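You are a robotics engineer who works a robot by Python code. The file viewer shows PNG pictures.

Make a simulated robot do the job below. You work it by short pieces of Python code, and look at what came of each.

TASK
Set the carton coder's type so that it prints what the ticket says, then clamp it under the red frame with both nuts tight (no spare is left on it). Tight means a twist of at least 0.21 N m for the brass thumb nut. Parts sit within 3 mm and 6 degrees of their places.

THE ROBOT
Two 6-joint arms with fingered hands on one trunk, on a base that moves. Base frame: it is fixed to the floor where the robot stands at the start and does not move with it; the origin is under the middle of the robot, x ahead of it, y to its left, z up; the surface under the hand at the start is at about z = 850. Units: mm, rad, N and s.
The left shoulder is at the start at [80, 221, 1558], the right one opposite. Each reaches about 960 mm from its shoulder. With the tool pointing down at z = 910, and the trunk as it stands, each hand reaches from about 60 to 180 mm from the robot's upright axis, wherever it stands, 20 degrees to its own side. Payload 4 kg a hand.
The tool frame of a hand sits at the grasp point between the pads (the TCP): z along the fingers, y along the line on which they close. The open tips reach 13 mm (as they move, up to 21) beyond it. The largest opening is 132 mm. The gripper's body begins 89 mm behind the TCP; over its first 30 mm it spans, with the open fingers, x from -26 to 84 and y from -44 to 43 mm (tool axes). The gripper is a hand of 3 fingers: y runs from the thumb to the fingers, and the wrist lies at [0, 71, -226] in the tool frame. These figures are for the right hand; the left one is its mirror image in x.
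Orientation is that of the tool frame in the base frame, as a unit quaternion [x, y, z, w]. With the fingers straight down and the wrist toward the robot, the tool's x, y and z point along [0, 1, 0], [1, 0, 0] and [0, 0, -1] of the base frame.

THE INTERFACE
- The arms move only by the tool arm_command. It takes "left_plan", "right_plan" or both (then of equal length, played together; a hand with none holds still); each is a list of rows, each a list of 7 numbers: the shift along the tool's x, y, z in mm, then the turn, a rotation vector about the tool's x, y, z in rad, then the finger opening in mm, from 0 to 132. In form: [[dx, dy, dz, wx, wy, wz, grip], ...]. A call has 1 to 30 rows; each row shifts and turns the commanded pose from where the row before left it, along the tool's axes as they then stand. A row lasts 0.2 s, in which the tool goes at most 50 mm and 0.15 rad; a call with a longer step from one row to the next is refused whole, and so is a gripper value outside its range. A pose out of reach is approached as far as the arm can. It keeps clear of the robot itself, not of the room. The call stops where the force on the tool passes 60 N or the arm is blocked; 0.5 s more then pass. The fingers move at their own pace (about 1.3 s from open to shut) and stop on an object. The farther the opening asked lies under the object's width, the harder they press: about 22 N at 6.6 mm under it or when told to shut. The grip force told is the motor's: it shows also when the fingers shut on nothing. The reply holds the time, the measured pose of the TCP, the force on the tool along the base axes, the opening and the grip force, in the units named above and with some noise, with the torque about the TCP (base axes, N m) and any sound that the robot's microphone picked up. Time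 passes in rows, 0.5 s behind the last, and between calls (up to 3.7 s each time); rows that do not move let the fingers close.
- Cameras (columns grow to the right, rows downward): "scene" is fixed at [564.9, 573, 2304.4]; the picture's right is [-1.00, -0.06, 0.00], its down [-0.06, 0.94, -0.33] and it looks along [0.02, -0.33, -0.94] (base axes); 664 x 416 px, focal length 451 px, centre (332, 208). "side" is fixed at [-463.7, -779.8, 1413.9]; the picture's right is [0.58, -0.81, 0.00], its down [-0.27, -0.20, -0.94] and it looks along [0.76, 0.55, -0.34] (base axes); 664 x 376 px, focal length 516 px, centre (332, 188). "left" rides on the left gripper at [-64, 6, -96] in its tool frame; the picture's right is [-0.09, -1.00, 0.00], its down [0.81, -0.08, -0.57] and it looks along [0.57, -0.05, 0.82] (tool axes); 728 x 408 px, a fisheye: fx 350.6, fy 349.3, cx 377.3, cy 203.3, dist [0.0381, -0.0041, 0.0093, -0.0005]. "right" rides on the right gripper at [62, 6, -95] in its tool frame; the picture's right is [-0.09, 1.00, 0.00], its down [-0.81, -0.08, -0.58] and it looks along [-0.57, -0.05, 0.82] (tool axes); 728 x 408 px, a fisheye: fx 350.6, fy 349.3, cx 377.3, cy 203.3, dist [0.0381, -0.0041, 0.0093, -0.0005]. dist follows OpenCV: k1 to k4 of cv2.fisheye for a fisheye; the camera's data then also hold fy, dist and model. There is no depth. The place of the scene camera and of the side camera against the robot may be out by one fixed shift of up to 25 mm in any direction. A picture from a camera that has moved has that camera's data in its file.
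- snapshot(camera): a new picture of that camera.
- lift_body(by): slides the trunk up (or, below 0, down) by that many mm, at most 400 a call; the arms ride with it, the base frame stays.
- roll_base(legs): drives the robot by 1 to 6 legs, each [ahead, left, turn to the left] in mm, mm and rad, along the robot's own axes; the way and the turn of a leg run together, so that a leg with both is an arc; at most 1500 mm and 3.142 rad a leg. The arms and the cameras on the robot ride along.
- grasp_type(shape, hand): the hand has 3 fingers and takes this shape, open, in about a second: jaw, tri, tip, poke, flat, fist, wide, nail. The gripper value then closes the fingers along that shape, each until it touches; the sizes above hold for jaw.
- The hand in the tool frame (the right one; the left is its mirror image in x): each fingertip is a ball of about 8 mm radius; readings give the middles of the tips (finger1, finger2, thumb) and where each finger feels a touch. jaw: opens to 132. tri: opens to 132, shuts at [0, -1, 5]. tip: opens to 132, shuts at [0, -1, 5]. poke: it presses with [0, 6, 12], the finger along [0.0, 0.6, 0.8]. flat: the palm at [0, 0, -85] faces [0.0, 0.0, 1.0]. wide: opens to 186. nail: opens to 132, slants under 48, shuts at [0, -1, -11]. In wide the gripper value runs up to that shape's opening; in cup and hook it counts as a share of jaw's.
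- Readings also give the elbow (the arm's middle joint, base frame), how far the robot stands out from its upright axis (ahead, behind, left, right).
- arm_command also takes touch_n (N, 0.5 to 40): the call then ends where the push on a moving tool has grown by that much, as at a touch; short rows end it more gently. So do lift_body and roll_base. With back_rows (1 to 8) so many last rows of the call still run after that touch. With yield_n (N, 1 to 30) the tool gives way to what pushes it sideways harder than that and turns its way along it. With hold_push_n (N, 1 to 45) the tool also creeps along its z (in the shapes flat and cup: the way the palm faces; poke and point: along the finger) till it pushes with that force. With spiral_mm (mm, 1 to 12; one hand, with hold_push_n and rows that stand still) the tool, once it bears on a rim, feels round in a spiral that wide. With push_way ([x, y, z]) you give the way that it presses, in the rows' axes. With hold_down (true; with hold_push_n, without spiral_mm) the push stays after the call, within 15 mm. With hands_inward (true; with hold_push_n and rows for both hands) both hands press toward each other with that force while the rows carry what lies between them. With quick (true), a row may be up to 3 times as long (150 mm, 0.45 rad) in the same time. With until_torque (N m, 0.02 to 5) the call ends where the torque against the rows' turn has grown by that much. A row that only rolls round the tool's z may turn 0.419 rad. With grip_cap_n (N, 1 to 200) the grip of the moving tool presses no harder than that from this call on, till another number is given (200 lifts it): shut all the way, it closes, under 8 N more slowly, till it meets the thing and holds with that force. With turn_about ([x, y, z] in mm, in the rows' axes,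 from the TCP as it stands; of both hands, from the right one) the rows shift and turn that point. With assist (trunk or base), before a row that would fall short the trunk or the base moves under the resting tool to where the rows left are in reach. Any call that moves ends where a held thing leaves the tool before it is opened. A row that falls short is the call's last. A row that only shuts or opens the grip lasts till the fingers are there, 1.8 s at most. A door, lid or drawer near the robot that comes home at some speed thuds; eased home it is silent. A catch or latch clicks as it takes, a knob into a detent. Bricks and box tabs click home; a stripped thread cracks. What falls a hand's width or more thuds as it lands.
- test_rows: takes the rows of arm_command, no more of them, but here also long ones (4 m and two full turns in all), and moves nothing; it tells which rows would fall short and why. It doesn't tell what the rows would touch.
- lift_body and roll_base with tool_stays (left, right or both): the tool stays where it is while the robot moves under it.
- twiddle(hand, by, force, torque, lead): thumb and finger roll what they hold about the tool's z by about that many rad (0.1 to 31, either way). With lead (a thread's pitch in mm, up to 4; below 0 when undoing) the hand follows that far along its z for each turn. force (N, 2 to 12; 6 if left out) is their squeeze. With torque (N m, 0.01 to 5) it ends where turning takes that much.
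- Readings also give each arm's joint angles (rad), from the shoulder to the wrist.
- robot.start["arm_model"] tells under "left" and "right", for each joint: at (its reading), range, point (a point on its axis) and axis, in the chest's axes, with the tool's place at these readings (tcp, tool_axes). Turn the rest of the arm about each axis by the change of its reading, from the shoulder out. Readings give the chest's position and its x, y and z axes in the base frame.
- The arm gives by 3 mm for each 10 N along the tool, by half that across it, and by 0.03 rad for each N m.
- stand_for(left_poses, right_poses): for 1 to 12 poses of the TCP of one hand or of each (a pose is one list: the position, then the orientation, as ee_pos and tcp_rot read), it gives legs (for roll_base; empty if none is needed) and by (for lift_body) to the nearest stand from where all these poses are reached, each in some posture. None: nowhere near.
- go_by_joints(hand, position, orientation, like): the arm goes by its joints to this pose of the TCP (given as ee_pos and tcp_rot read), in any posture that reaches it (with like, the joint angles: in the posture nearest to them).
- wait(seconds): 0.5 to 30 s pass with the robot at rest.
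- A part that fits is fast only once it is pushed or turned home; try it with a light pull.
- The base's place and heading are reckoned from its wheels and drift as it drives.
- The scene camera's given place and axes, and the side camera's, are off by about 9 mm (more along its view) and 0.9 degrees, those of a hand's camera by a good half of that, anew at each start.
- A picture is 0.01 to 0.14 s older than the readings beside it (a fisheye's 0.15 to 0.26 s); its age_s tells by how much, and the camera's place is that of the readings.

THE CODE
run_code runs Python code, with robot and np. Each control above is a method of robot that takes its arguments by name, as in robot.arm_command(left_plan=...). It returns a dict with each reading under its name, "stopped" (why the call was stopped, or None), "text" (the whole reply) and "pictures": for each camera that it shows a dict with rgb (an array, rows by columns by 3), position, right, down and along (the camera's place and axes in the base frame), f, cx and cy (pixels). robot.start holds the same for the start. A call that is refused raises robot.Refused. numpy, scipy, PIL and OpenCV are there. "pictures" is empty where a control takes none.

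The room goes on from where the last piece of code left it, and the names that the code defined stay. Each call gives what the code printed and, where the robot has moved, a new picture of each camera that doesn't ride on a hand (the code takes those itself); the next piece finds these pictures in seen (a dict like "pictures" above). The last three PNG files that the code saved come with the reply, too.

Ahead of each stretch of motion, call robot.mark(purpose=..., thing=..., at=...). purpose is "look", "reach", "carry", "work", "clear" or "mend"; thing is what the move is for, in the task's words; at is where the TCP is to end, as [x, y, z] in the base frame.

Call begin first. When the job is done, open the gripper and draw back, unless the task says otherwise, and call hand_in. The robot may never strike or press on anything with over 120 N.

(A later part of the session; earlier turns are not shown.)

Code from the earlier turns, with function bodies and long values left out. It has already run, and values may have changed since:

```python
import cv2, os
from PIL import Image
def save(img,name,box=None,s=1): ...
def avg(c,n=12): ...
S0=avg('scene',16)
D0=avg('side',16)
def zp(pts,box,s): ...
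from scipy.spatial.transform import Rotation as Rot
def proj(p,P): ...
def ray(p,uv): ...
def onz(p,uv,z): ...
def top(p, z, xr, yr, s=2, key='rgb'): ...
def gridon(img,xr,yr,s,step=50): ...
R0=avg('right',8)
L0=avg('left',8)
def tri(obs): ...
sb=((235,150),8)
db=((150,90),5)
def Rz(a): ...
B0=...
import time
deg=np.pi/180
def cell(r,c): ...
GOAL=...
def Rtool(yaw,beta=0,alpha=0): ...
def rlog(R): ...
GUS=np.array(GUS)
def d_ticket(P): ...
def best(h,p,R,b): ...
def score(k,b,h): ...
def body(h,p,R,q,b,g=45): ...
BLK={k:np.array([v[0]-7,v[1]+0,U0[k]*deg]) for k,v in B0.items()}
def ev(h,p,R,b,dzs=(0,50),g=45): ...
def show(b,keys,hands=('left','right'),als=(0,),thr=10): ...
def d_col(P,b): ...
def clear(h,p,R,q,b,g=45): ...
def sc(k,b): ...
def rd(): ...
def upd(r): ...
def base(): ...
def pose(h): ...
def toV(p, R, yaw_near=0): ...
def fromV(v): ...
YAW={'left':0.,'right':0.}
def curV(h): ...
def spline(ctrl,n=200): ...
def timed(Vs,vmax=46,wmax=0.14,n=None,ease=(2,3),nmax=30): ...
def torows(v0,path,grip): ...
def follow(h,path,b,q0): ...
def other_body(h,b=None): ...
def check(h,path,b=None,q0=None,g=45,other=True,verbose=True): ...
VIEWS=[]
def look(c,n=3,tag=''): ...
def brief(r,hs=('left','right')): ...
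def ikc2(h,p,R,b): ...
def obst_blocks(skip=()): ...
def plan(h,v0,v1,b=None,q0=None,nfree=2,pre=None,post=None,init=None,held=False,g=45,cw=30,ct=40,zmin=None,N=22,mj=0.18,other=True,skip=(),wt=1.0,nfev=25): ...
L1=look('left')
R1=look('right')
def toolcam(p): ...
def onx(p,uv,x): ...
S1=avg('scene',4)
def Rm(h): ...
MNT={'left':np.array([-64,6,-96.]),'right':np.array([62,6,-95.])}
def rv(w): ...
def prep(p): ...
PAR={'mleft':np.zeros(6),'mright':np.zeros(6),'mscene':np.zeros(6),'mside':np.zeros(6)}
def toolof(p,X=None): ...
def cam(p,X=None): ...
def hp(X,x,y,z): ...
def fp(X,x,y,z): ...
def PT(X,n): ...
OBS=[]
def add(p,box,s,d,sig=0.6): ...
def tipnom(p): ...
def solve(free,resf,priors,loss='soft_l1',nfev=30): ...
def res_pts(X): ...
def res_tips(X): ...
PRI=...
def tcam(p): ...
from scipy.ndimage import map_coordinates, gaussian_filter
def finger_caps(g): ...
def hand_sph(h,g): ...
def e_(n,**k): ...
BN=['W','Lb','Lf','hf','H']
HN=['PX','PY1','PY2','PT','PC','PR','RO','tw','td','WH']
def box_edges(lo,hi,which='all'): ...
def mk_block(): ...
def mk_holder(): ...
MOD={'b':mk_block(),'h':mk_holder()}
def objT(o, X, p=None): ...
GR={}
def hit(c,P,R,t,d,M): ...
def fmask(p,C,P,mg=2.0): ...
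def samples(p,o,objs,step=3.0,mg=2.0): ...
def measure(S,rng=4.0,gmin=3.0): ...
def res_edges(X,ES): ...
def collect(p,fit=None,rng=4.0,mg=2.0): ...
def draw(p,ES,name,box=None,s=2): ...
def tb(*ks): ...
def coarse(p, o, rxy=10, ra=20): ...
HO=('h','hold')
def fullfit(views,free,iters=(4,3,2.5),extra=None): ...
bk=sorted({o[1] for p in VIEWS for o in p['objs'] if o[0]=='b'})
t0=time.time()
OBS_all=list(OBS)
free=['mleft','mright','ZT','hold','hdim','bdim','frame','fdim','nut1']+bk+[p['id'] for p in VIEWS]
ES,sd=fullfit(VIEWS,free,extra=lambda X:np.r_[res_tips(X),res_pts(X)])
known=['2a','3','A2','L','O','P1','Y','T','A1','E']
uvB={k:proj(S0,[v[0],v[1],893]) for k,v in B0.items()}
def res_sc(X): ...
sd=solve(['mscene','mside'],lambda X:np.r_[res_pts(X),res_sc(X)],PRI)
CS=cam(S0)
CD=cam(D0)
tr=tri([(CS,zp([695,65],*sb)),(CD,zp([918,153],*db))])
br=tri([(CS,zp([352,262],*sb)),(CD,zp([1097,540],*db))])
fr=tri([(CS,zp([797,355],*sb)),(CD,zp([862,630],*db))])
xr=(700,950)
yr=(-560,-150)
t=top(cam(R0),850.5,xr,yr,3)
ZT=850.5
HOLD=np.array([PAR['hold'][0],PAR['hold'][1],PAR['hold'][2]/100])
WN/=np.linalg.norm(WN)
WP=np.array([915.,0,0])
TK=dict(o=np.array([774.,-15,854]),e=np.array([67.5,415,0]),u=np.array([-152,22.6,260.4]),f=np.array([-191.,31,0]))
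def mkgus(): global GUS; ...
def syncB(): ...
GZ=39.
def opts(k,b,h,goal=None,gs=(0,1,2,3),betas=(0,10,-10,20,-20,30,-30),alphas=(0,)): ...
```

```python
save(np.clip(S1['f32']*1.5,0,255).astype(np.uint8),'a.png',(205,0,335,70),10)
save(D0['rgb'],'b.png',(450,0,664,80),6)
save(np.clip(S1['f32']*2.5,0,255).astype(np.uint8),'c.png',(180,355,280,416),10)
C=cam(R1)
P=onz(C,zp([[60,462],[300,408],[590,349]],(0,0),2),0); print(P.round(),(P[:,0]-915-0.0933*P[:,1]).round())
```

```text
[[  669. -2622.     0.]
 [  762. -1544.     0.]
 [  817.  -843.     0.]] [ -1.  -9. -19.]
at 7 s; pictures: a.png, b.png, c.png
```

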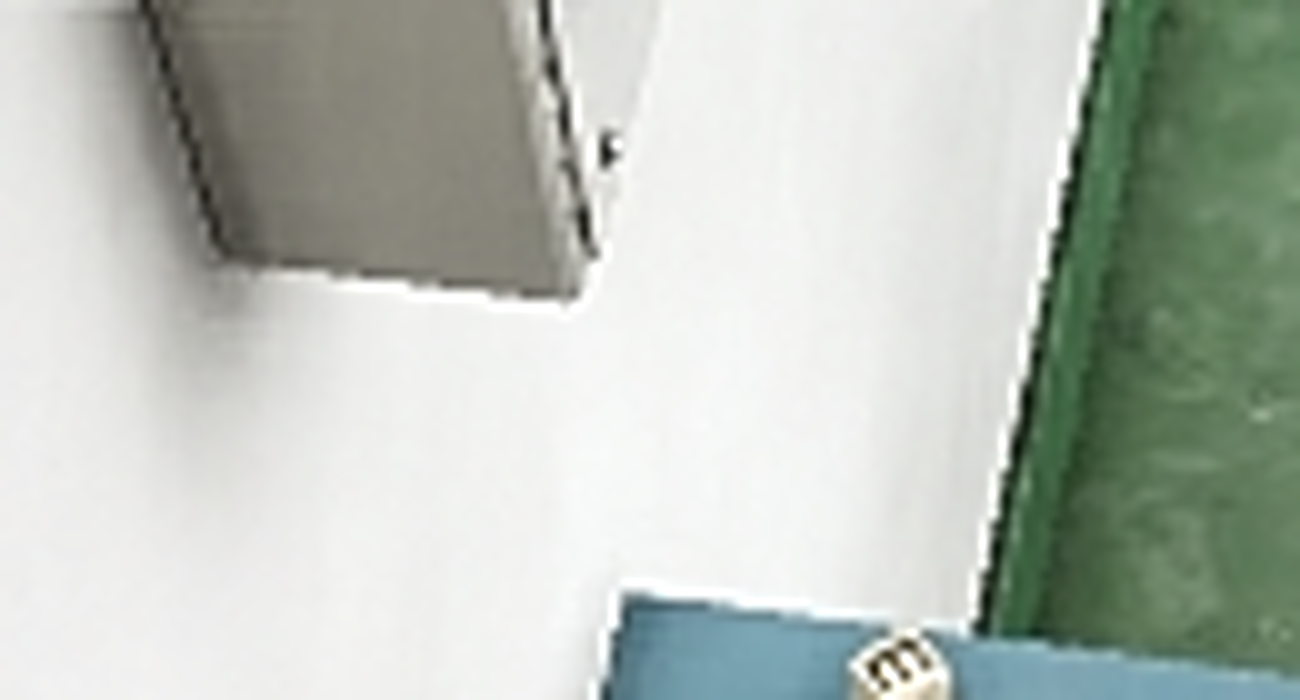

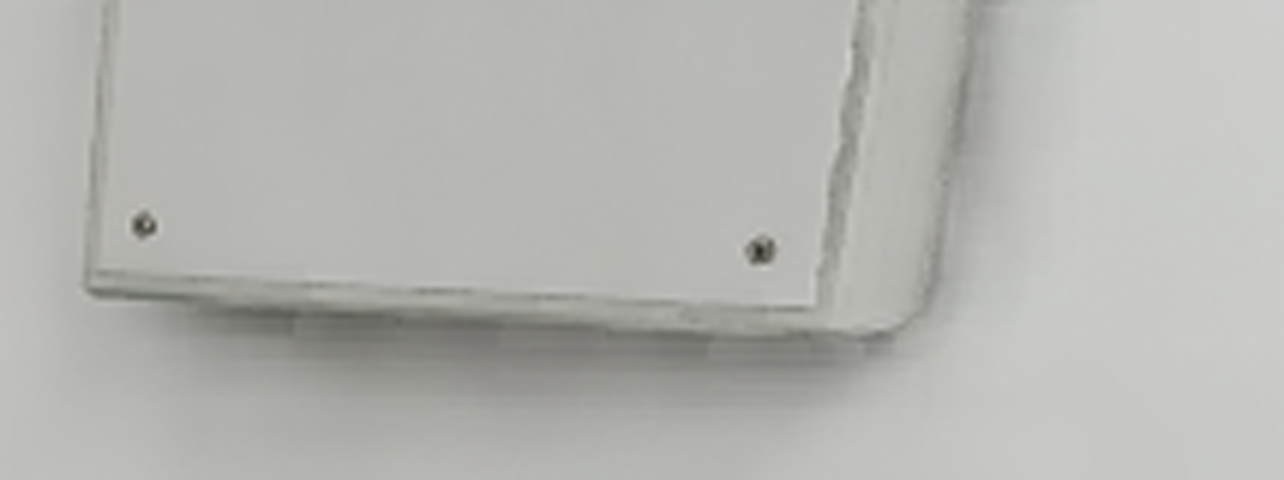

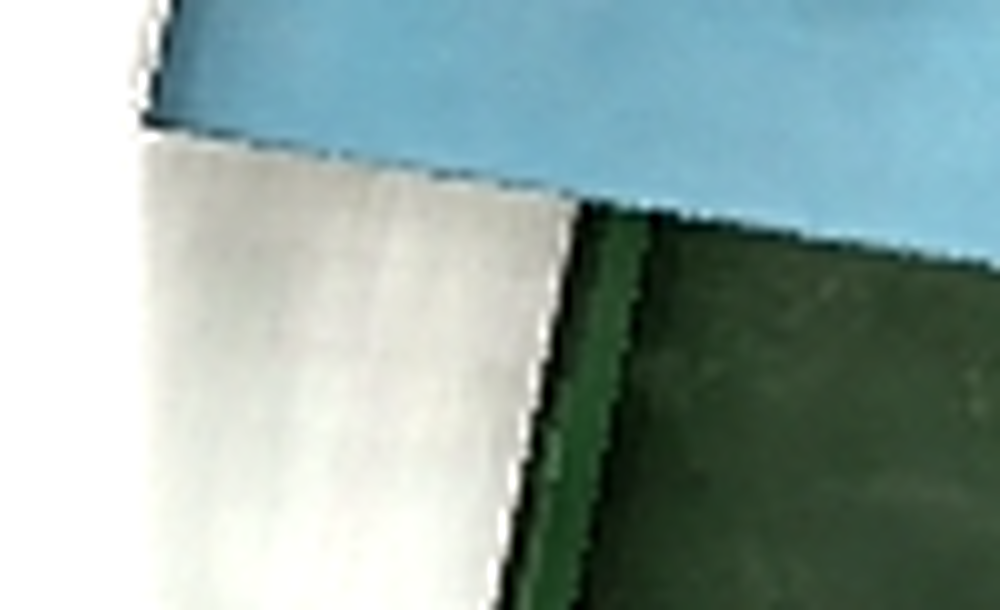

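```python
f1=tri([(CS,zp([572,300],(205,0),10)),(CD,zp([88,292],(450,0),6))]); print(f1)
P=onz(CS,zp([222,260],(205,0),10),f1[0][2]); print('cabinet back corner',P.round(),(P[0]-915-0.0933*P[1]).round(1))
for u in ([1165,5],[1040,630]):
    P=onz(CS,zp(u,(205,0),10),0); print(P.round(),(P[0]-915-0.0933*P[1]).round(1))
for u in ([655,215],[585,600]):
    P=onz(CS,zp(u,(180,355),10),0); print(P.round(),(P[0]-915-0.0933*P[1]).round(1))
def detail(k,b,g,be,al,dz=0,h='left',go=38):
    gz=GZ-8*abs(np.sin(be*deg)); p=np.r_[BLK[k][:2],ZT+gz+dz]; R=Rtool(BLK[k][2]+g*np.pi/2,be*deg,al*deg); o=best(h,p,R,b)
    if o is None: return None
    P,r=body(h,p,R,o[1],b,go); a=(WP-P)@WN-r; c=d_ticket(P)-r
    return o[0].round(2),o[1].round(2),round(a.min()),int(a.argmin()),round(c.min()),int(c.argmin()),len(P)
for k,g,be,al in (('2b',1,10,0),('2b',1,15,0),('2b',3,-25,0),('2b',0,-15,0),('P2',2,5,0),('P2',0,-25,0),('C',2,10,0)):
    for dz in (0,25,50): print(k,g,be,dz,detail(k,[255,205,0,26],g,be,al,dz))
```

```text
(array([ 796.2, -268.9, 1301. ]), [array([0.1, 0.3]), array([ 0.3, -0.2])])
cabinet back corner [ 891. -277. 1301.] 2.1
[  747. -1631.     0.] -15.5
[  792. -1152.     0.] -15.5
[962. 633.   0.] -11.6
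[975. 800.   0.] -14.9
2b 1 10 0 (np.float64(0.61), array([-0.48,  0.53,  0.  ,  0.64, -0.77, -0.89, -1.48]), 8, 24, 17, 43, 54)
2b 1 10 25 (np.float64(0.79), array([-0.48,  0.47,  0.  ,  0.82, -0.71, -0.98, -1.58]), 8, 24, 23, 43, 54)
2b 1 10 50 (np.float64(0.92), array([-0.48,  0.44,  0.  ,  0.96, -0.67, -1.05, -1.66]), 8, 24, 33, 43, 54)
2b 1 15 0 (np.float64(0.72), array([-0.47,  0.45,  0.  ,  0.76, -0.76, -0.84, -1.47]), 11, 24, 2, 43, 54)
2b 1 15 25 (np.float64(0.87), array([-0.47,  0.41,  0.  ,  0.91, -0.7 , -0.92, -1.56]), 11, 24, 11, 43, 54)
2b 1 15 50 (np.float64(1.0), array([-0.47,  0.38,  0.  ,  1.03, -0.66, -0.99, -1.63]), 11, 24, 23, 43, 54)
2b 3 -25 0 None
2b 3 -25 25 (np.float64(0.34), array([-0.2 ,  0.68,  0.  ,  0.38,  0.8 , -1.36,  0.44]), 11, 3, 55, 46, 54)
2b 3 -25 50 (np.float64(0.52), array([-0.2 ,  0.57,  0.  ,  0.66,  0.79, -1.49,  0.56]), 11, 3, 44, 46, 54)
2b 0 -15 0 (np.float64(0.53), array([-0.43,  0.42,  0.  ,  0.8 ,  0.2 , -0.5 ,  2.47]), 6, 35, -1, 43, 54)
2b 0 -15 25 (np.float64(0.5), array([-0.43,  0.38,  0.  ,  0.95,  0.17, -0.61,  2.51]), 6, 35, 9, 43, 54)
2b 0 -15 50 (np.float64(0.47), array([-0.43,  0.36,  0.  ,  1.06,  0.15, -0.7 ,  2.53]), 6, 35, 22, 43, 54)
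P2 2 5 0 (np.float64(0.77), array([-0.29,  0.44,  0.  ,  0.81, -0.72, -0.94, -1.69]), 15, 24, 9, 43, 54)
P2 2 5 25 (np.float64(0.92), array([-0.29,  0.4 ,  0.  ,  0.95, -0.68, -1.02, -1.77]), 15, 24, 18, 43, 54)
P2 2 5 50 (np.float64(0.91), array([-0.29,  0.37,  0.  ,  1.07, -0.65, -1.09, -1.83]), 15, 24, 30, 43, 54)
P2 0 -25 0 None
P2 0 -25 25 (np.float64(0.49), array([ 0.01,  0.55,  0.  ,  0.62,  0.75, -1.52,  0.43]), 18, 35, 31, 45, 54)
P2 0 -25 50 (np.float64(0.4), array([ 0.01,  0.49,  0.  ,  0.8 ,  0.75, -1.61,  0.52]), 18, 35, 33, 45, 54)
C 2 10 0 None
C 2 10 25 (np.float64(0.57), array([-0.13,  0.6 ,  0.  ,  0.6 , -0.73, -1.36, -0.98]), 17, 38, 38, 35, 54)
C 2 10 50 (np.float64(0.55), array([-0.13,  0.54,  0.  ,  0.78, -0.72, -1.46, -1.06]), 18, 12, 47, 46, 54)
at 7 s; pictures: none, as the robot has not moved
```

```python
robot.mark(purpose='reach',thing='type block L',at=[605,528,991])
r=upd(robot.lift_body(by=26)); brief(r)
r=upd(robot.roll_base(legs=[[262,208,0]])); brief(r); print(r['trunk travel left (down, up)'])
def look(c,n=3,tag=''):
    p=avg(c,n); p['cam']=c; p['tag']=tag; p['tcp']=pose(c); p['tips']=np.array(rd()[c+'_fingertips']); p['open']=rd()[c+'_gripper_width']; p['base']=base()
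    p['id']='v%d'%len(VIEWS); prep(p); PAR[p['id']]=np.zeros(6); PRI[p['id']]=(0,np.array([.7,.7,.7,.8,.8,.8])); VIEWS.append(p); return p
L2=look('left');R2=look('right')
for p in (L2,R2): print((p['pt']-p['tcp'][0]).round(1),rlog(p['Rt']@p['tcp'][1].T).round(4))
save(L2['rgb'],'a.png',None,2);save(R2['rgb'],'b.png',None,2)
```

```text
t 8.2 stopped None chest [1.7, -0.2, 1584.1] base [0.3, -1.3, 0.002]
  left [344.5 320.7 990.1] [-1.099e+02 -1.000e-01  3.000e-01] F [0.3, -0.3, 0.5] M [-0.01, 0.02, 0.02] w 46.1 gf 0.1 q [0.134, -0.38, 0.0, 2.046, -0.63, -1.34, -2.007]
  right [ 363.9 -402.3 1012. ] [80.1 -0.2 -0.2] F [0.5, 0.5, 0.3] M [0.0, 0.02, 0.05] w 45.6 gf 0.1 q [0.365, -0.175, 0.0, 1.944, -0.679, -1.6, -1.84]
t 11.0 stopped None chest [263.4, 200.7, 1584.4] base [263.0, 201.2, -0.004]
  left [606.9 519.9 989.1] [-1.1e+02 -1.0e-01  3.0e-01] F [0.9, 0.4, -1.3] M [0.01, -0.03, 0.02] w 46.1 gf 0.0 q [0.133, -0.38, 0.0, 2.044, -0.632, -1.34, -2.007]
  right [ 623.5 -201.7 1012.9] [80.   0.  -0.1] F [0.1, -0.4, -0.7] M [-0.02, -0.01, -0.01] w 45.6 gf 0.1 q [0.363, -0.175, 0.0, 1.943, -0.682, -1.602, -1.841]
[-837.0, 3.0]
[-1.3 -0.2  0.2] [-0.0015 -0.0012 -0.0002]
[-0.1 -0.4 -1. ] [-0.0028 -0.0001 -0.0039]
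at 11 s; pictures: scene, side, a.png, b.png
```

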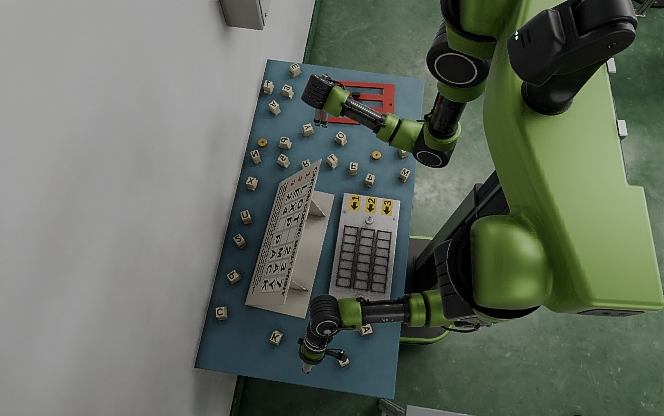

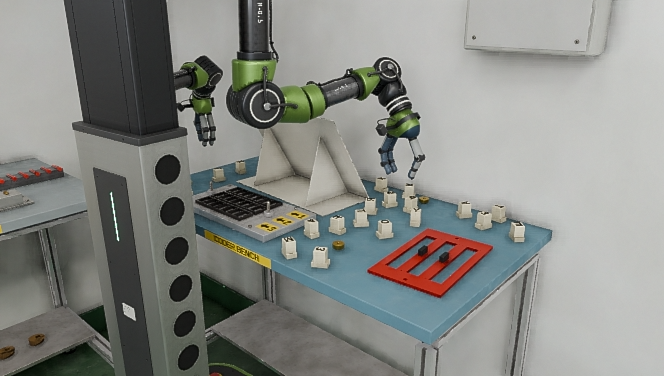

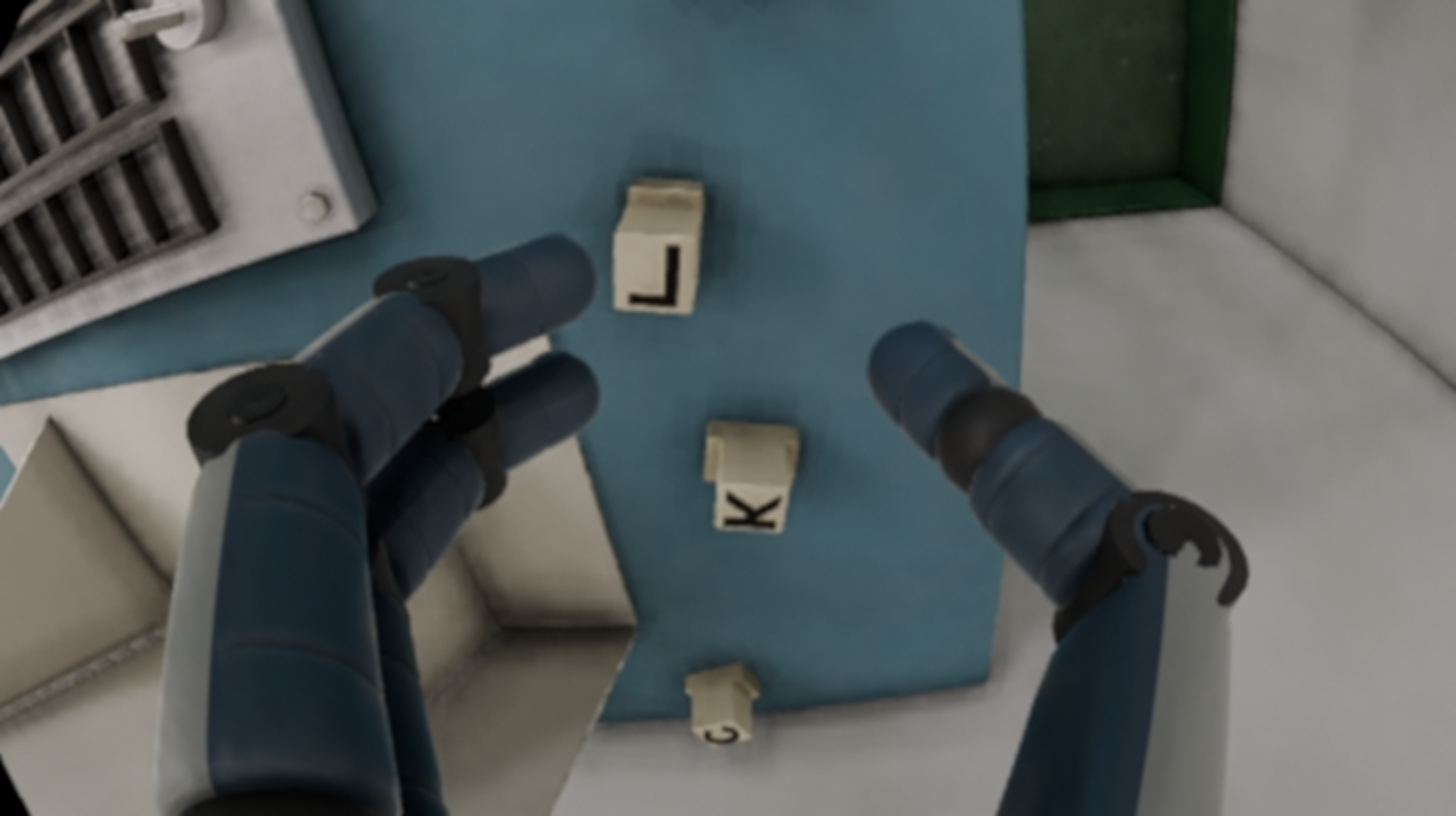

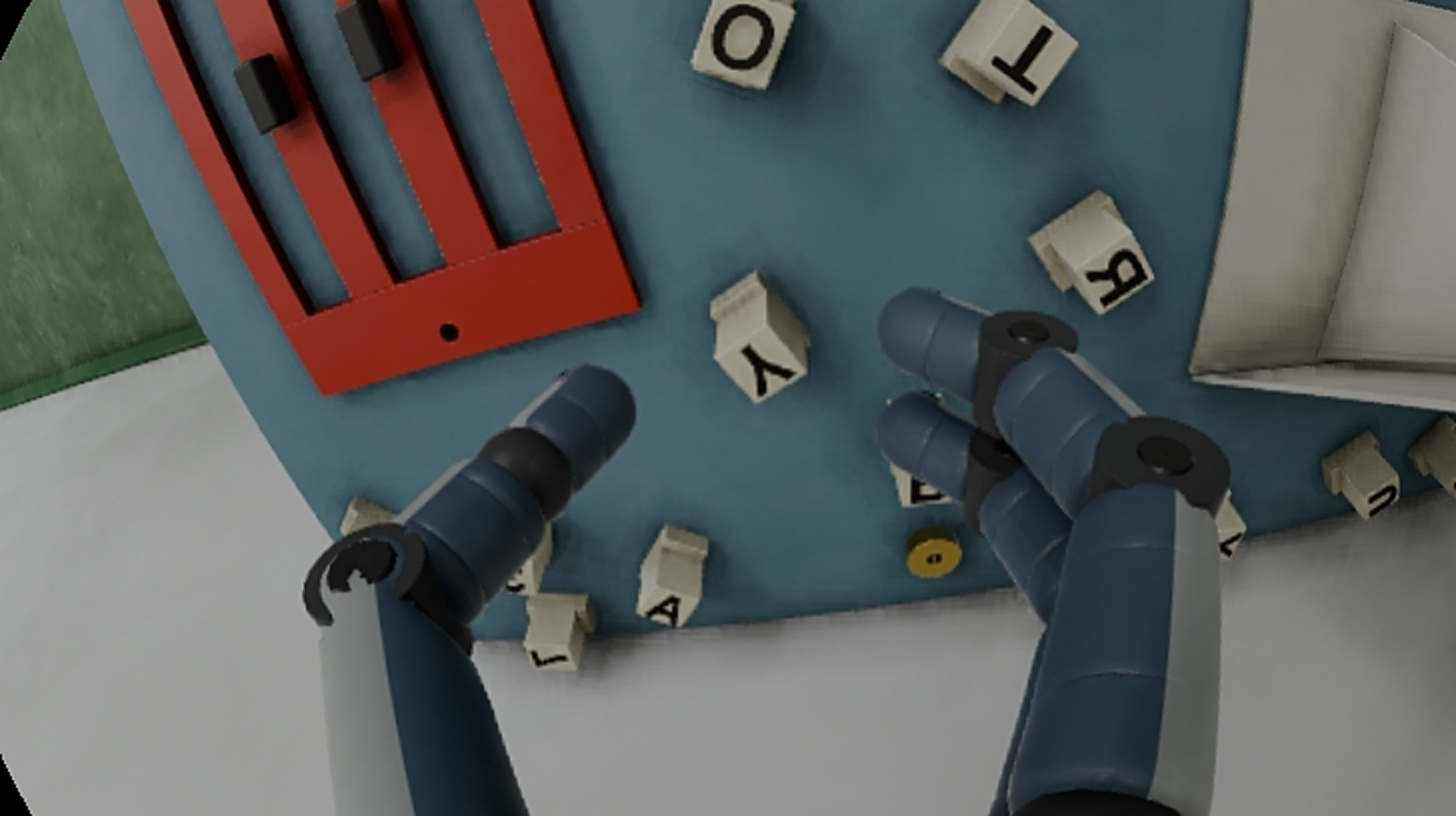

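```python
ODO={'cur':'odo1','c':{'odo1':np.array([600.,200,0])}}
PAR['odo1']=np.zeros(3); PRI['odo1']=(0,np.array([10,10,6.]))
def odoT(k,X):
    if k is None: return np.eye(3),np.zeros(3)
    o=X[k]; R=Rz(o[2]/300); c=ODO['c'][k]; return R,c-R@c+[o[0],o[1],0]
def toolof(p,X=None):
    X=X or PAR; e=X.get(p['id'],np.zeros(6)); R,t=odoT(p.get('odo'),X); return R@p['pt']+t+e[:3],rv(e[3:]/300)@R@p['Rt']
def pose(h):
    r=rd(); R,t=odoT(ODO['cur'],PAR); return R@np.array(r[h+'_ee_pos'],float)+t,R@Rot.from_quat(r[h+'_tcp_rot']).as_matrix()
def base():
    r=rd(); x,y,th=r['robot x, y, heading']; R,t=odoT(ODO['cur'],PAR); c=R@np.array(r['chest position'])+t; th+=PAR[ODO['cur']][2]/300
    o=Rz(th)@np.array([3.0,0,0]); return [c[0]-o[0],c[1]-o[1],th,c[2]-1558.5]
def toodo(p):
    R,t=odoT(ODO['cur'],PAR); return [float(round(x,1)) for x in R.T@(np.array(p[:3])-t)]
_look=look
def look(c,n=3,tag=''):
    p=_look(c,n,tag); p['odo']=ODO['cur']; return p
L2['odo']=R2['odo']='odo1'
L2['objs']=[HO]+tb('L','K','C'); R2['objs']=tb('O','T','Y','R','A1','7','U')
for p,k in ((L2,'L'),(R2,'Y'),(R2,'T'),(R2,'O')):
    q=PAR['b_'+k].copy(); print(k,coarse(p,('b','b_'+k,0),ra=0),(PAR['b_'+k]-q).round(1)); PAR['b_'+k]=q
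```

```text
L 0.69 [ 0.  -3.8  0. ]
Y 0.74 [-3.8 -5.   0. ]
T 0.75 [-2.5 -3.8  0. ]
O 0.78 [-3.8 -3.8  0. ]
at 11 s; pictures: none, as the robot has not moved
```

```python
PAR['odo1']=np.array([2.,4.,1.2])
for p,k in ((L2,'K'),(L2,'C'),(R2,'U'),(R2,'7'),(R2,'R')):
    q=PAR['b_'+k].copy(); print(k,coarse(p,('b','b_'+k,0),rxy=6),(PAR['b_'+k]-q).round(1))
R1['objs']=tb('3','O','T','E','R','s5')
bk=sorted({o[1] for p in VIEWS for o in p['objs'] if o[0]=='b'})
for k in bk: PRI[k]=(PAR[k].copy(),np.array([6,6,20.]))
OBS[:]=[o for o in OBS_all if o[1].split(':')[0] in ('fr','fh','nut1') and o[0]['cam']=='right']
add(R2,(0,0),2,{'fr:1:-1':(325,396),'fr:1:1':(640,309),'fh:1':(449,332)})
free=['mleft','mright','ZT','hold','hdim','bdim','frame','fdim','nut1','odo1']+bk+[p['id'] for p in VIEWS]
t0=time.time()
ES,sd=fullfit(VIEWS,free,extra=lambda X:np.r_[res_tips(X),res_pts(X)]); print(time.time()-t0)
for k in free: print(k,PAR[k].round(1),sd[k].round(1))
draw(L2,ES,'a.png');draw(R2,ES,'b.png')
print('ticket bl',onz(cam(L2),zp([637,626],(0,0),2),853),'br',onz(cam(R2),zp([1191,375],(0,0),2),853),'corner',onz(cam(L2),zp([[986,683],[620,721]],(0,0),2),850.5),onz(cam(R2),zp([[480,641],[1000,591],[1400,505]],(0,0),2),850.5))
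```

```text
K 0.71 [-6.   1.5  0. ]
C 0.48 [-1.  4.  0.]
U 0.56 [ -3.5   2.8 -26.2]
7 0.49 [ 0.2 -1.   0. ]
R 0.35 [ 2.8  5.2 -8.7]
20.306078910827637
mleft [ 1.8 -3.8 -2.8  0.6  2.2 -1.8] [0.4 0.5 0.6 0.6 0.6 0.9]
mright [ 11.7   1.2 -11.6   1.3   2.2   0.9] [0.5 0.5 0.6 0.6 0.6 0.9]
ZT [850.5] [0.7]
hold [477.6 236.2  -8.9] [0.7 0.7 0.3]
hdim [ 95.2 160.5 217.9  18.3  28.2  54.2  23.3   3.9   2.1  10.6] [0.2 0.5 1.1 0.3 0.1 0.3 0.2 0.4 0.2 0.3]
bdim [25.  27.  38.2 10.8 39.4] [0.1 0.1 0.1 0.2 0.1]
frame [ 526.3 -346.2   -1.9] [0.6 0.6 0.3]
fdim [140.8  87.9   7.1] [0.3 0.3 0.4]
nut1 [ 445.3 -134.4   14.3] [0.8 0.8 0.5]
odo1 [2.3 4.5 0.4] [0.8 0.8 0.5]
b_2a [ 530.3  542.8 -100.6] [0.7 0.7 1. ]
b_3 [ 352.2 -151.3  198.9] [0.8 0.9 1. ]
b_7 [ 848.  -383.7 -180.3] [1.1 1.2 2. ]
b_A1 [ 817.5 -298.9  241.1] [0.9 1.  0.8]
b_A2 [ 463.7  455.  -281.4] [0.6 0.6 1. ]
b_C [906.7 430.5 175. ] [1.8 1.5 4.2]
b_E [ 757.2 -464.2   66.6] [2.  1.  5.3]
b_K [732.1 494.5 122.3] [0.9 1.  1.4]
b_L [627.9 491.  278.3] [0.7 0.7 0.7]
b_O [ 572.1 -187.9  -61.9] [0.6 0.6 0.6]
b_P1 [ 767.1 -158.5  -15.1] [0.8 0.9 0.6]
b_R [689.5 -69.4  38.9] [0.9 0.8 1.6]
b_T [596.7 -99.3 -79.5] [0.8 0.7 1. ]
b_U [870.2 120.6 197.9] [1.9 1.8 3.4]
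b_Y [ 689.7 -214.1   36.7] [0.7 0.7 0.7]
b_s5 [765.3 -89.9 -55.2] [1.5 1.2 4.9]
v0 [-0.3 -0.8 -0.9 -0.8  0.4 -0.7] [0.6 0.6 0.4 0.7 0.6 0.5]
v1 [-0.4  0.1  1.   0.1  0.2 -0.1] [0.6 0.6 0.4 0.6 0.6 0.5]
v2 [ 0.6  0.8 -0.1 -0.6 -1.4  2.6] [0.6 0.6 0.5 0.6 0.6 0.5]
v3 [ 0.1 -0.2 -0.2  0.4  0.6 -0.7] [0.6 0.6 0.5 0.6 0.6 0.5]
v4 [-0.3  0.   0.1 -0.1  0.7 -1.5] [0.7 0.6 0.5 0.6 0.7 0.6]
v5 [ 0.3 -0.   0.  -0.3 -0.5  0.5] [0.7 0.6 0.5 0.6 0.6 0.6]
ticket bl [839.24638855 400.86245283 853.        ] br [771.19576888 -12.37011113 853.        ] corner [[966.07544636 591.71167871 850.5       ]
 [944.60993305 346.01144782 850.5       ]] [[ 872.727389   -461.62733565  850.5       ]
 [ 906.10459163 -121.36653002  850.5       ]
 [ 939.56829935  195.96259747  850.5       ]]
at 11 s; pictures: a.png, b.png
```

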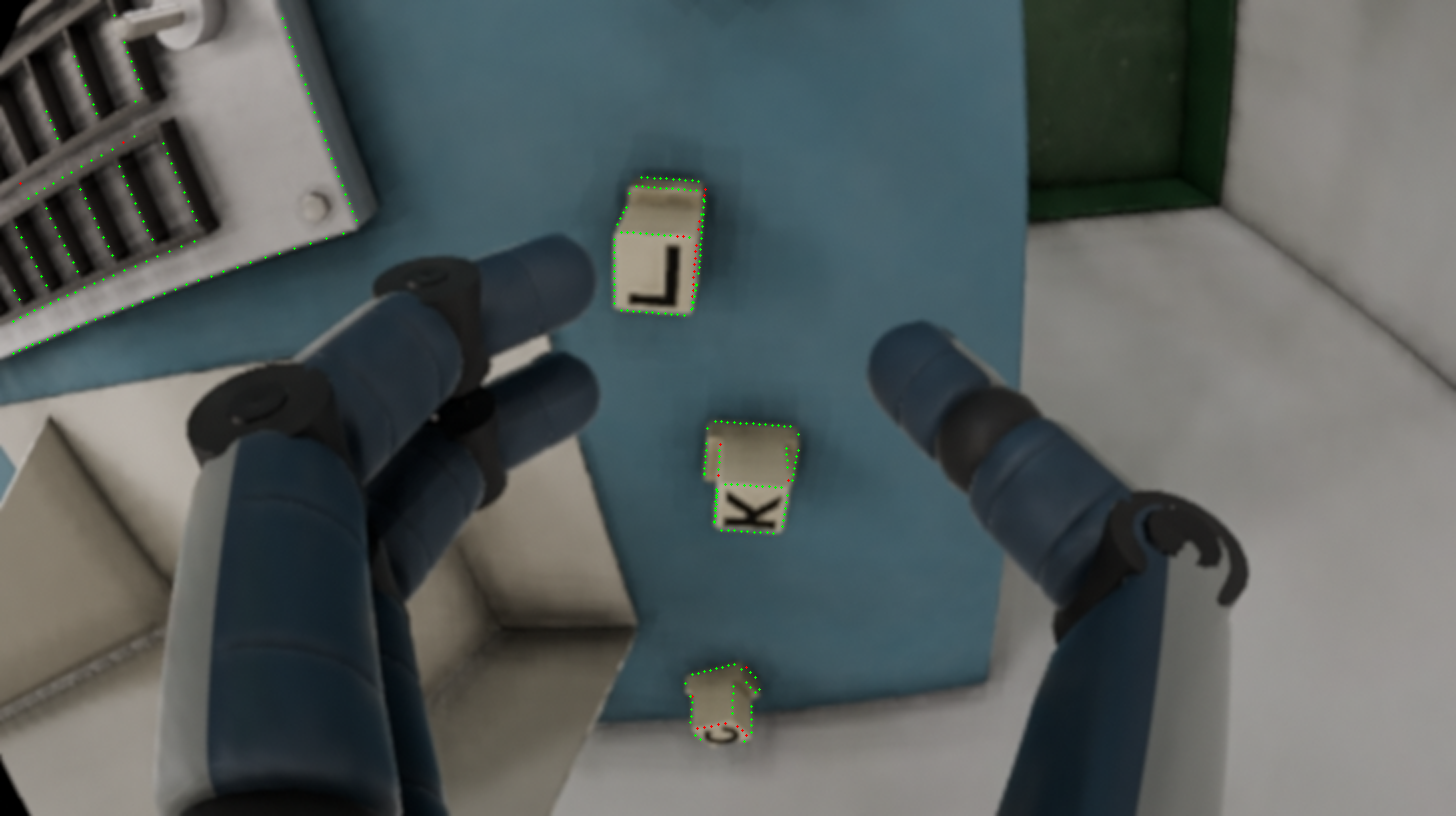

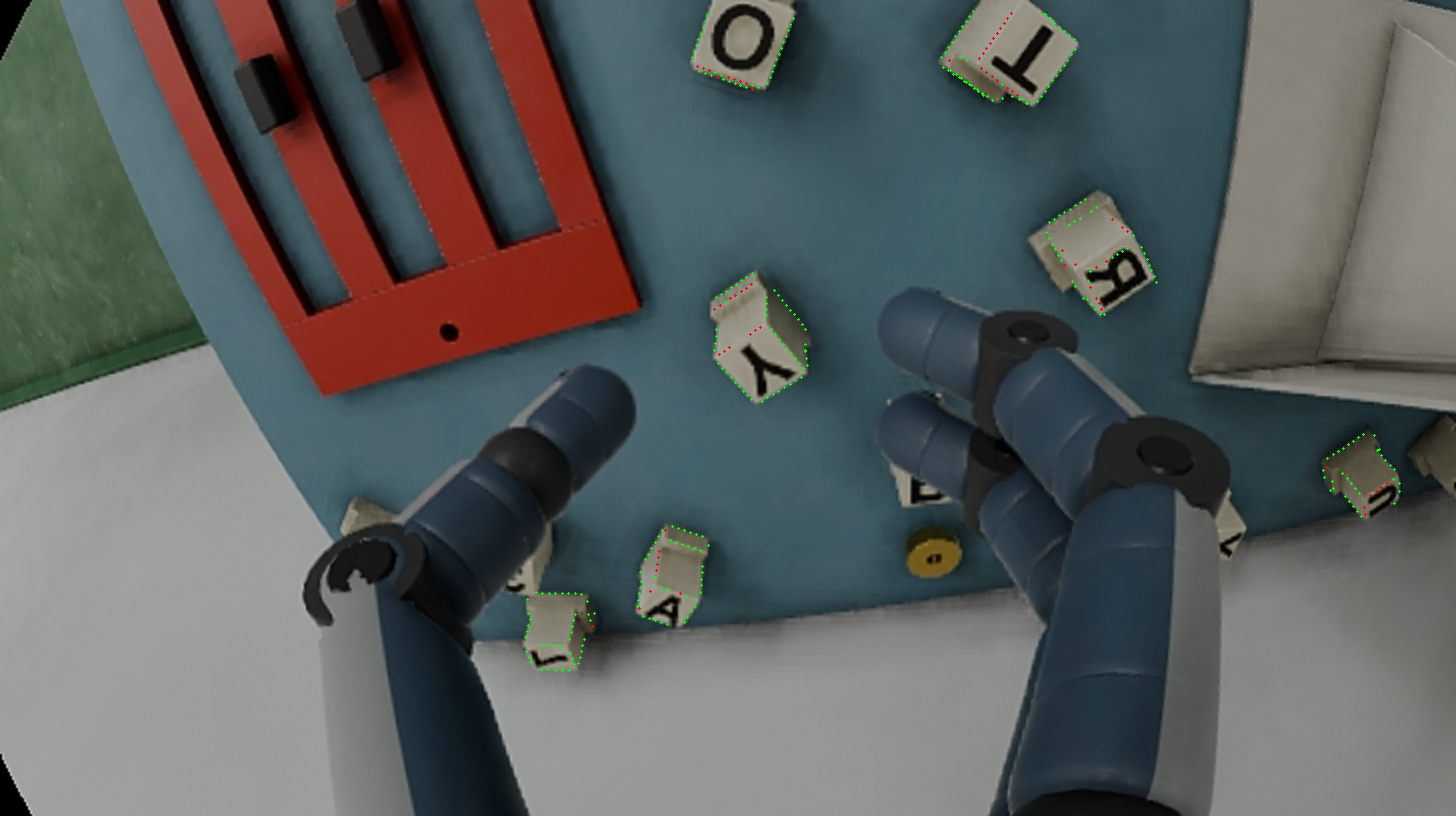

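```python
PAR['b_R'][2]+=90*deg*100; R1['objs']=tb('3','O','T','E','s5'); R2['objs']=tb('O','T','Y','A1','7','U')
VP=np.array([.8,.8,.8,1.4,1.4,1.4])
for p in VIEWS: PRI[p['id']]=(0,VP)
def look(c,n=3,tag=''):
    p=_look(c,n,tag); p['odo']=ODO['cur']; PRI[p['id']]=(0,VP); return p
TK['o']=np.array([772.,-13,854]); TK['e']=np.array([68,414,0]); mkgus(); syncB()
GZ=38.
def visV(p): return toV(*toolof(p),YAW[p['cam']])
def near(a,ref): return a+2*np.pi*np.round((ref-a)/(2*np.pi))
def graspV(k,g,be=0,al=0,ref=0,gz=None):
    q=PAR['b_'+k]; R=Rtool(q[2]/100+g*np.pi/2,be*deg,al*deg)
    gz=GZ-9*abs(np.sin(be*deg))-12*abs(np.sin(al*deg)) if gz is None else gz
    c=np.array([q[0],q[1],ZT+gz-4.5]); return np.r_[c-R@np.array([0,-0.6,4.5]),near(q[2]/100+g*np.pi/2,ref),be*deg,al*deg]
def go(h,v0,path,grip,extra=(),**kw):
    rows=torows(v0,path,grip)+[list(map(float,x)) for x in extra]
    r=upd(robot.arm_command(**{h+'_plan':rows},**kw)); YAW[h]=path[-1][3]; return r
h='left'; v0=visV(L2); vg=graspV('L',1,ref=v0[3]); print(v0,vg)
path=timed(spline([v0,vg+[0,0,70,0,0,0],vg+[0,0,35,0,0,0],vg]),vmax=32); check(h,path)
robot.mark(purpose='reach',thing='type block L',at=toodo(vg))
r=go(h,v0,path,42,extra=[[0,0,0,0,0,0,12]],grip_cap_n=12); brief(r,[h]); print(r['left_fingertips'])
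L3=look('left'); save(L3['rgb'],'a.png',None,2)
```

```text
[ 6.07131346e+02  5.24254530e+02  9.89411681e+02 -1.92422180e+00
 -1.66213734e-03  3.89993414e-03] [627.72097389 490.44879258 888.5         -1.92895706   0.
   0.        ]
left rows 7 joint margins [1.76 0.77 0.53 2.16 0.66 1.01] max dq [0.04 0.02 0.08 0.02 0.04 0.07] 
  clear wall/ticket/column/table/other [285.  34.  31.  25. 271.] at [6 6 0 6 0] q end [-0.   -0.3   0.    1.69 -0.7  -1.21 -1.73]
t 14.8 stopped None chest [262.5, 199.6, 1583.2] base [262.9, 201.1, -0.004]
  left [628.1 490.3 889.5] [-110.     0.     0.5] F [-0.4, 0.3, 0.4] M [-0.01, 0.01, 0.02] w 12.2 gf 0.0 q [-0.003, -0.29, 0.0, 1.681, -0.71, -1.21, -1.717]
   {"left joints allow a turn about the tool's z of": [0.873, -1.396]}
[[-12.1, 14.2, 4.4], [12.4, 14.1, 4.7], [-0.3, -15.1, 4.5]]
at 15 s; pictures: scene, side, a.png
```

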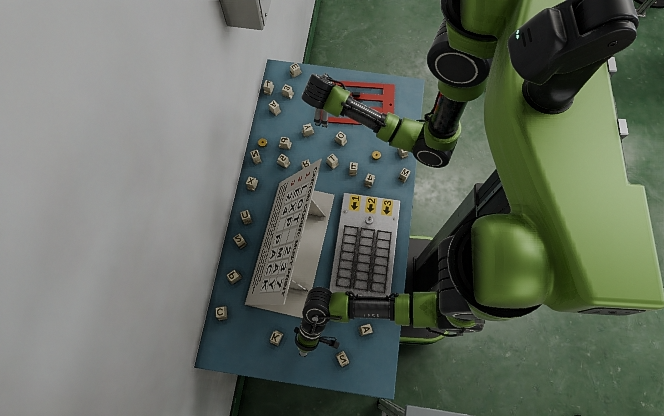

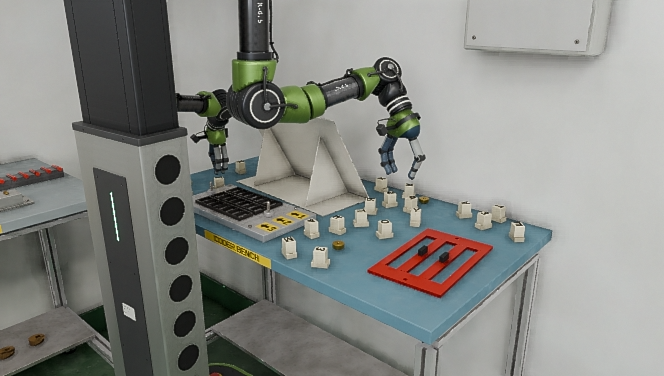

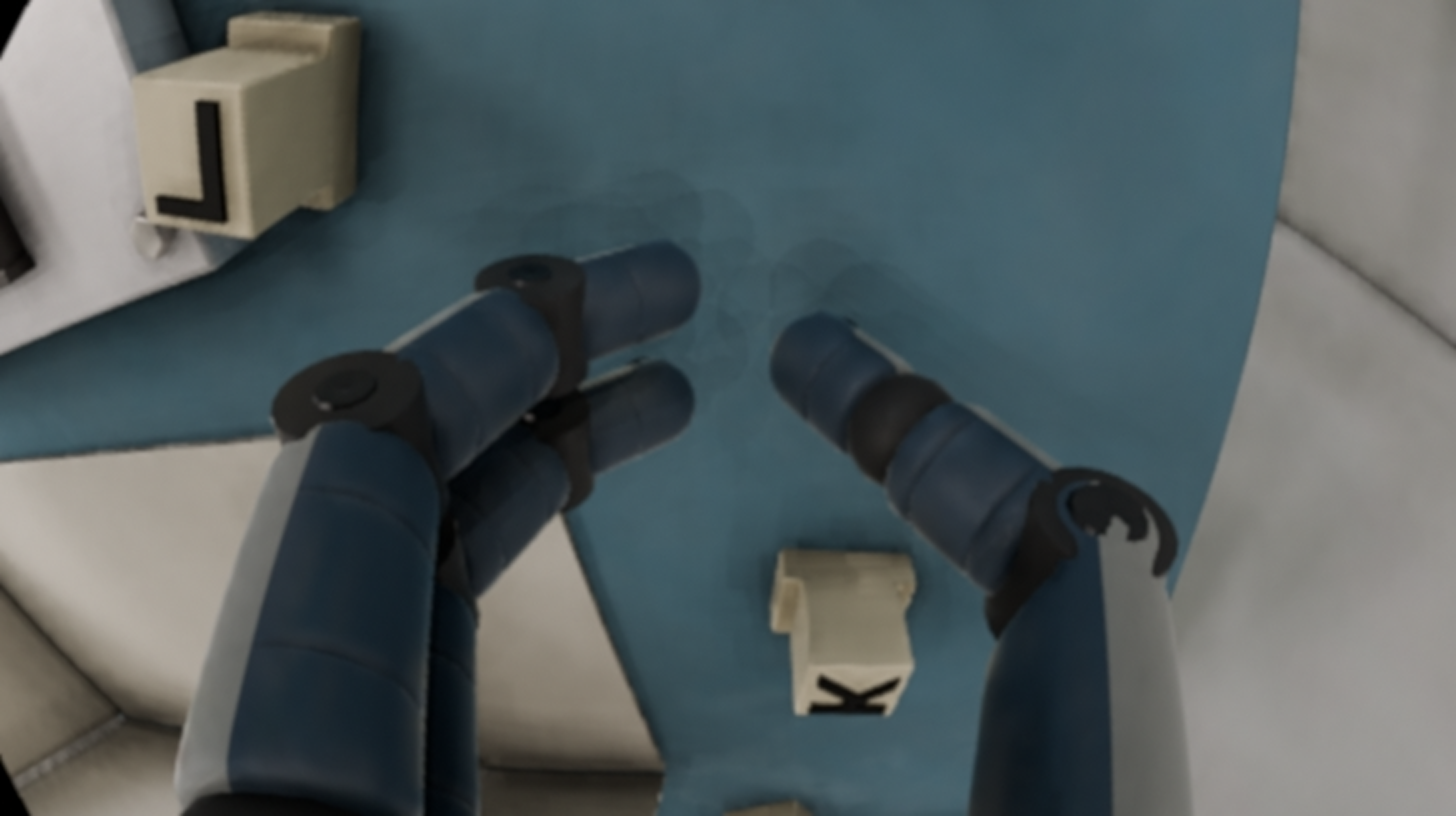

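```python
print(r['text'])
C=cam(L3); P=onz(C,zp([[135,78],[243,85],[252,238],[146,220]],(0,0),2),890); print(P.round(1),P.mean(0))
print('K',onz(C,zp([[806,663],[913,665],[890,715],[797,714]],(0,0),2),890).mean(0),PAR['b_K'])
S2=avg('scene',3); D2=avg('side',3)
save(np.hstack([S1['rgb'][280:400,250:410],S2['rgb'][280:400,250:410]]),'a.png',None,4.5)
save(np.hstack([D0['rgb'][140:230,160:290],D2['rgb'][140:230,160:290]]),'b.png',None,5.5)
```

```text
time_s: 14.8
left_ee_pos: [626.2, 485.8, 889.5]
left_tcp_rot: [0.985, -0.174, 0.001, -0.004]
left_contact_force: [-0.4, 0.3, 0.4]
left_moment: [-0.01, 0.01, 0.02]
left_gripper_width: 12.2
left_grasp_force: 0.0
left_shape: tri
left_fingertips: [[-12.1, 14.2, 4.4], [12.4, 14.1, 4.7], [-0.3, -15.1, 4.5]]
left_joint angles: [-0.003, -0.29, 0.0, 1.681, -0.71, -1.21, -1.717]
left_elbow: [270.0, 421.6, 1214.3]
right_ee_pos: [623.6, -204.0, 1011.3]
right_tcp_rot: [0.087, 0.996, 0.002, 0.001]
right_contact_force: [-0.2, -0.1, 0.1]
right_moment: [-0.02, -0.02, 0.03]
right_gripper_width: 45.6
right_grasp_force: 0.0
right_shape: tip
right_fingertips: [[11.9, 31.0, 4.7], [-11.8, 30.7, 4.3], [-0.4, -32.4, 3.9]]
right_joint angles: [0.363, -0.175, 0.0, 1.944, -0.682, -1.602, -1.841]
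right_elbow: [311.8, -11.1, 1208.9]
left joints allow a turn about the tool's z of: [0.873, -1.396]
trunk travel left (down, up): [-837.0, 3.0]
robot x, y, heading: [262.9, 201.1, -0.004]
stands out: [431.0, 290.0, 347.0, 473.0]
chest position: [262.5, 199.6, 1583.2]
chest axes: [[1.0, -0.0029, -0.0011], [0.0029, 1.0, 0.0002], [0.0011, -0.0002, 1.0]]
[[544.3 409.4 890. ]
 [555.5 430.3 890. ]
 [578.8 417.6 890. ]
 [566.7 395.6 890. ]] [561.34895973 413.23896375 890.        ]
K [730.01022645 493.24641165 890.        ] [732.14136758 494.4537104  122.3416025 ]
at 15 s; pictures: a.png, b.png
```

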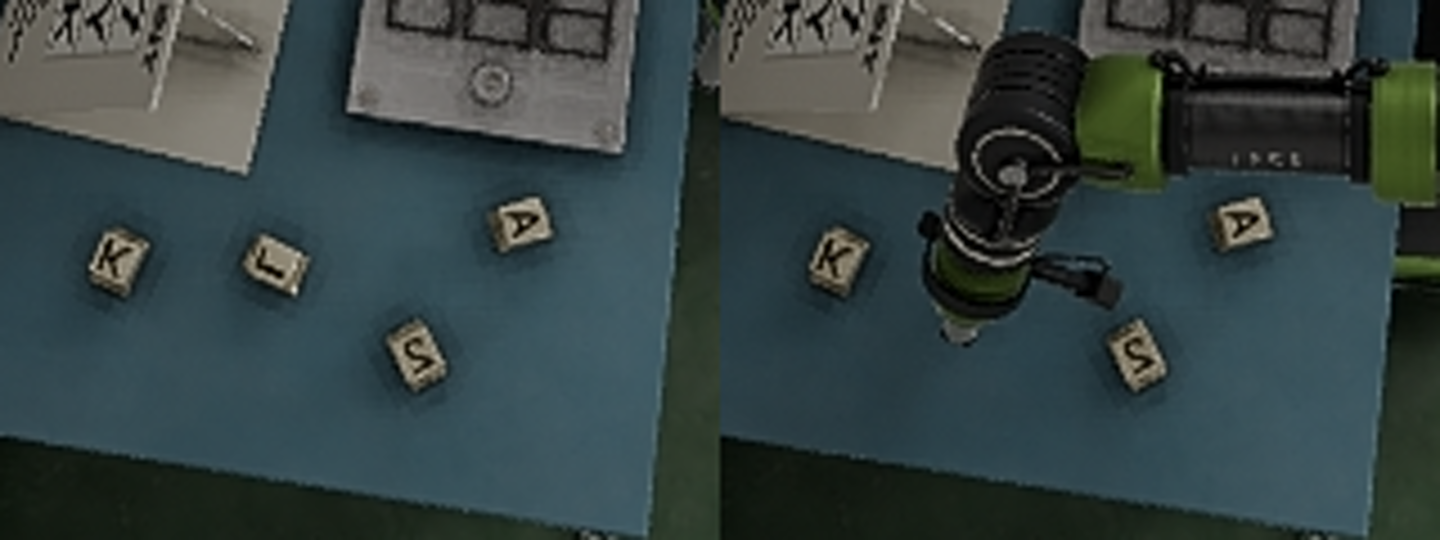

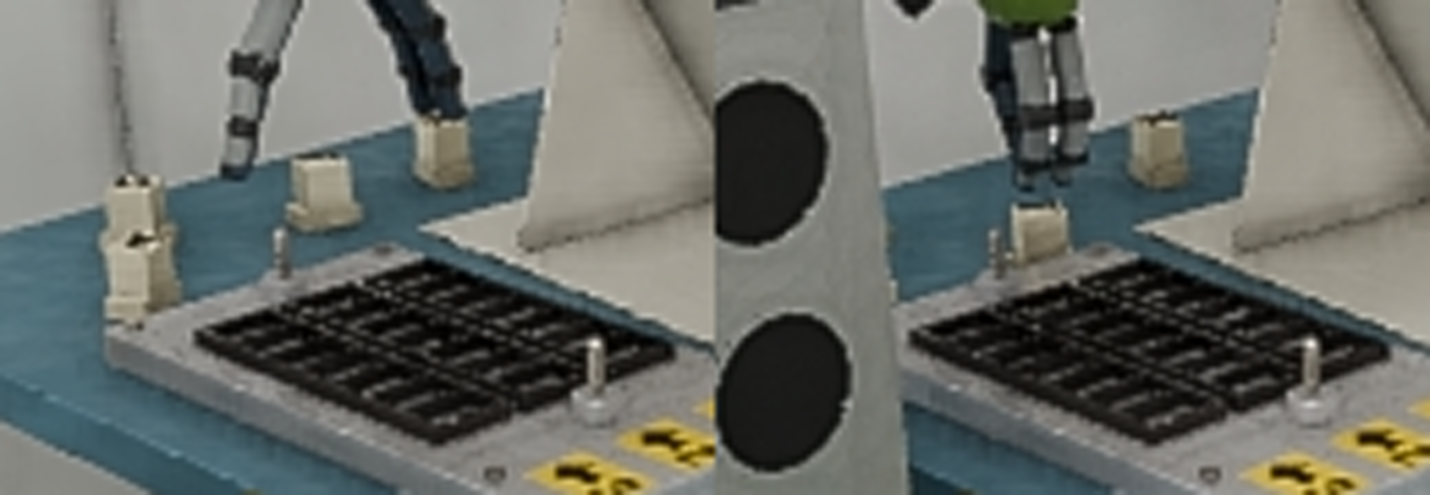

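```python
PAR['b_L0']=PAR['b_L'].copy(); PRI['b_L0']=PRI['b_L']
for p in (L0,L2): p['objs']=[('b','b_L0',0) if o==('b','b_L',0) else o for o in p['objs']]
PAR['b_L']=np.array([561.3,413.2,152*deg*100]); PRI['b_L']=(PAR['b_L'].copy(),np.array([6,6,20.]))
L3['objs']=[HO]+tb('L','K')
def localfit(p,free,iters=(4,3,2.5),fit=None,mg=2.0):
    for rng in iters:
        ES=collect(p,fit=fit,rng=rng,mg=mg); sd=solve(free,lambda X:res_edges(X,ES)*0.6,PRI,nfev=8)
    for e in ES:
        r=res_edges(PAR,[e])*e['sig']; print('   ',e['o'],len(r),'/',e['tot'],'median px',np.median(np.abs(r)).round(2) if len(r) else None,'inl',(np.abs(r)<1).mean().round(2) if len(r) else None)
    return ES,sd
ES,sd=localfit(L3,['b_L',L3['id']]); print(PAR['b_L'],PAR[L3['id']].round(1)); syncB()
v0=visV(L3); vg=graspV('L',1,ref=v0[3]); vh=vg+[0,0,42,0,0,0]
path=timed(spline([v0,v0+[0,0,42,0,0,0],vh+[25,30,10,0,0,0],vh]),vmax=40); check(h,path)
robot.mark(purpose='mend',thing='type block L',at=toodo(vh))
r=go(h,v0,path,42); brief(r,[h])
L4=look('left'); L4['objs']=[HO]+tb('L','K')
q=PAR['b_L'].copy(); print(coarse(L4,('b','b_L',0),rxy=5,ra=5),PAR['b_L']-q)
ES,sd=localfit(L4,['b_L',L4['id']]); print(PAR['b_L'],PAR[L4['id']].round(1)); draw(L4,ES,'a.png')
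```

```text
('h', 'hold') 13 / 21 median px 0.37 inl 1.0
    ('b', 'b_L', 0) 185 / 204 median px 0.28 inl 0.84
    ('b', 'b_K', 0) 112 / 133 median px 0.32 inl 0.8
[563.30686175 413.41846642 265.07260006] [1.8 0.9 0.1 0.2 0.2 1. ]
left rows 6 joint margins [1.49 0.67 0.62 2.16 0.59 1.24] max dq [0.11 0.07 0.09 0.01 0.04 0.06] 
  clear wall/ticket/column/table/other [286.  37.  48.  37. 278.] at [0 0 1 0 0] q end [-0.38 -0.48  0.    1.94 -0.7  -1.42 -1.59]
t 16.5 stopped None chest [262.0, 199.5, 1583.2] base [262.9, 201.1, -0.004]
  left [561.1 415.2 932.3] [-118.5    0.3    0.2] F [-0.4, 0.1, -0.2] M [-0.01, 0.03, -0.01] w 41.2 gf 0.0 q [-0.368, -0.482, 0.0, 1.936, -0.707, -1.396, -1.59]
   {"left joints allow a turn about the tool's z of": [1.047, -1.047]}
0.68 [-1.25 -1.25  0.  ]
    ('h', 'hold') 228 / 313 median px 0.47 inl 0.77
    ('b', 'b_L', 0) 114 / 114 median px 0.47 inl 0.83
[562.43994668 410.6136022  264.70276754] [ 0.4 -1.8 -0.7  1.5 -4.3  1.1]
at 16 s; pictures: scene, side, a.png
```

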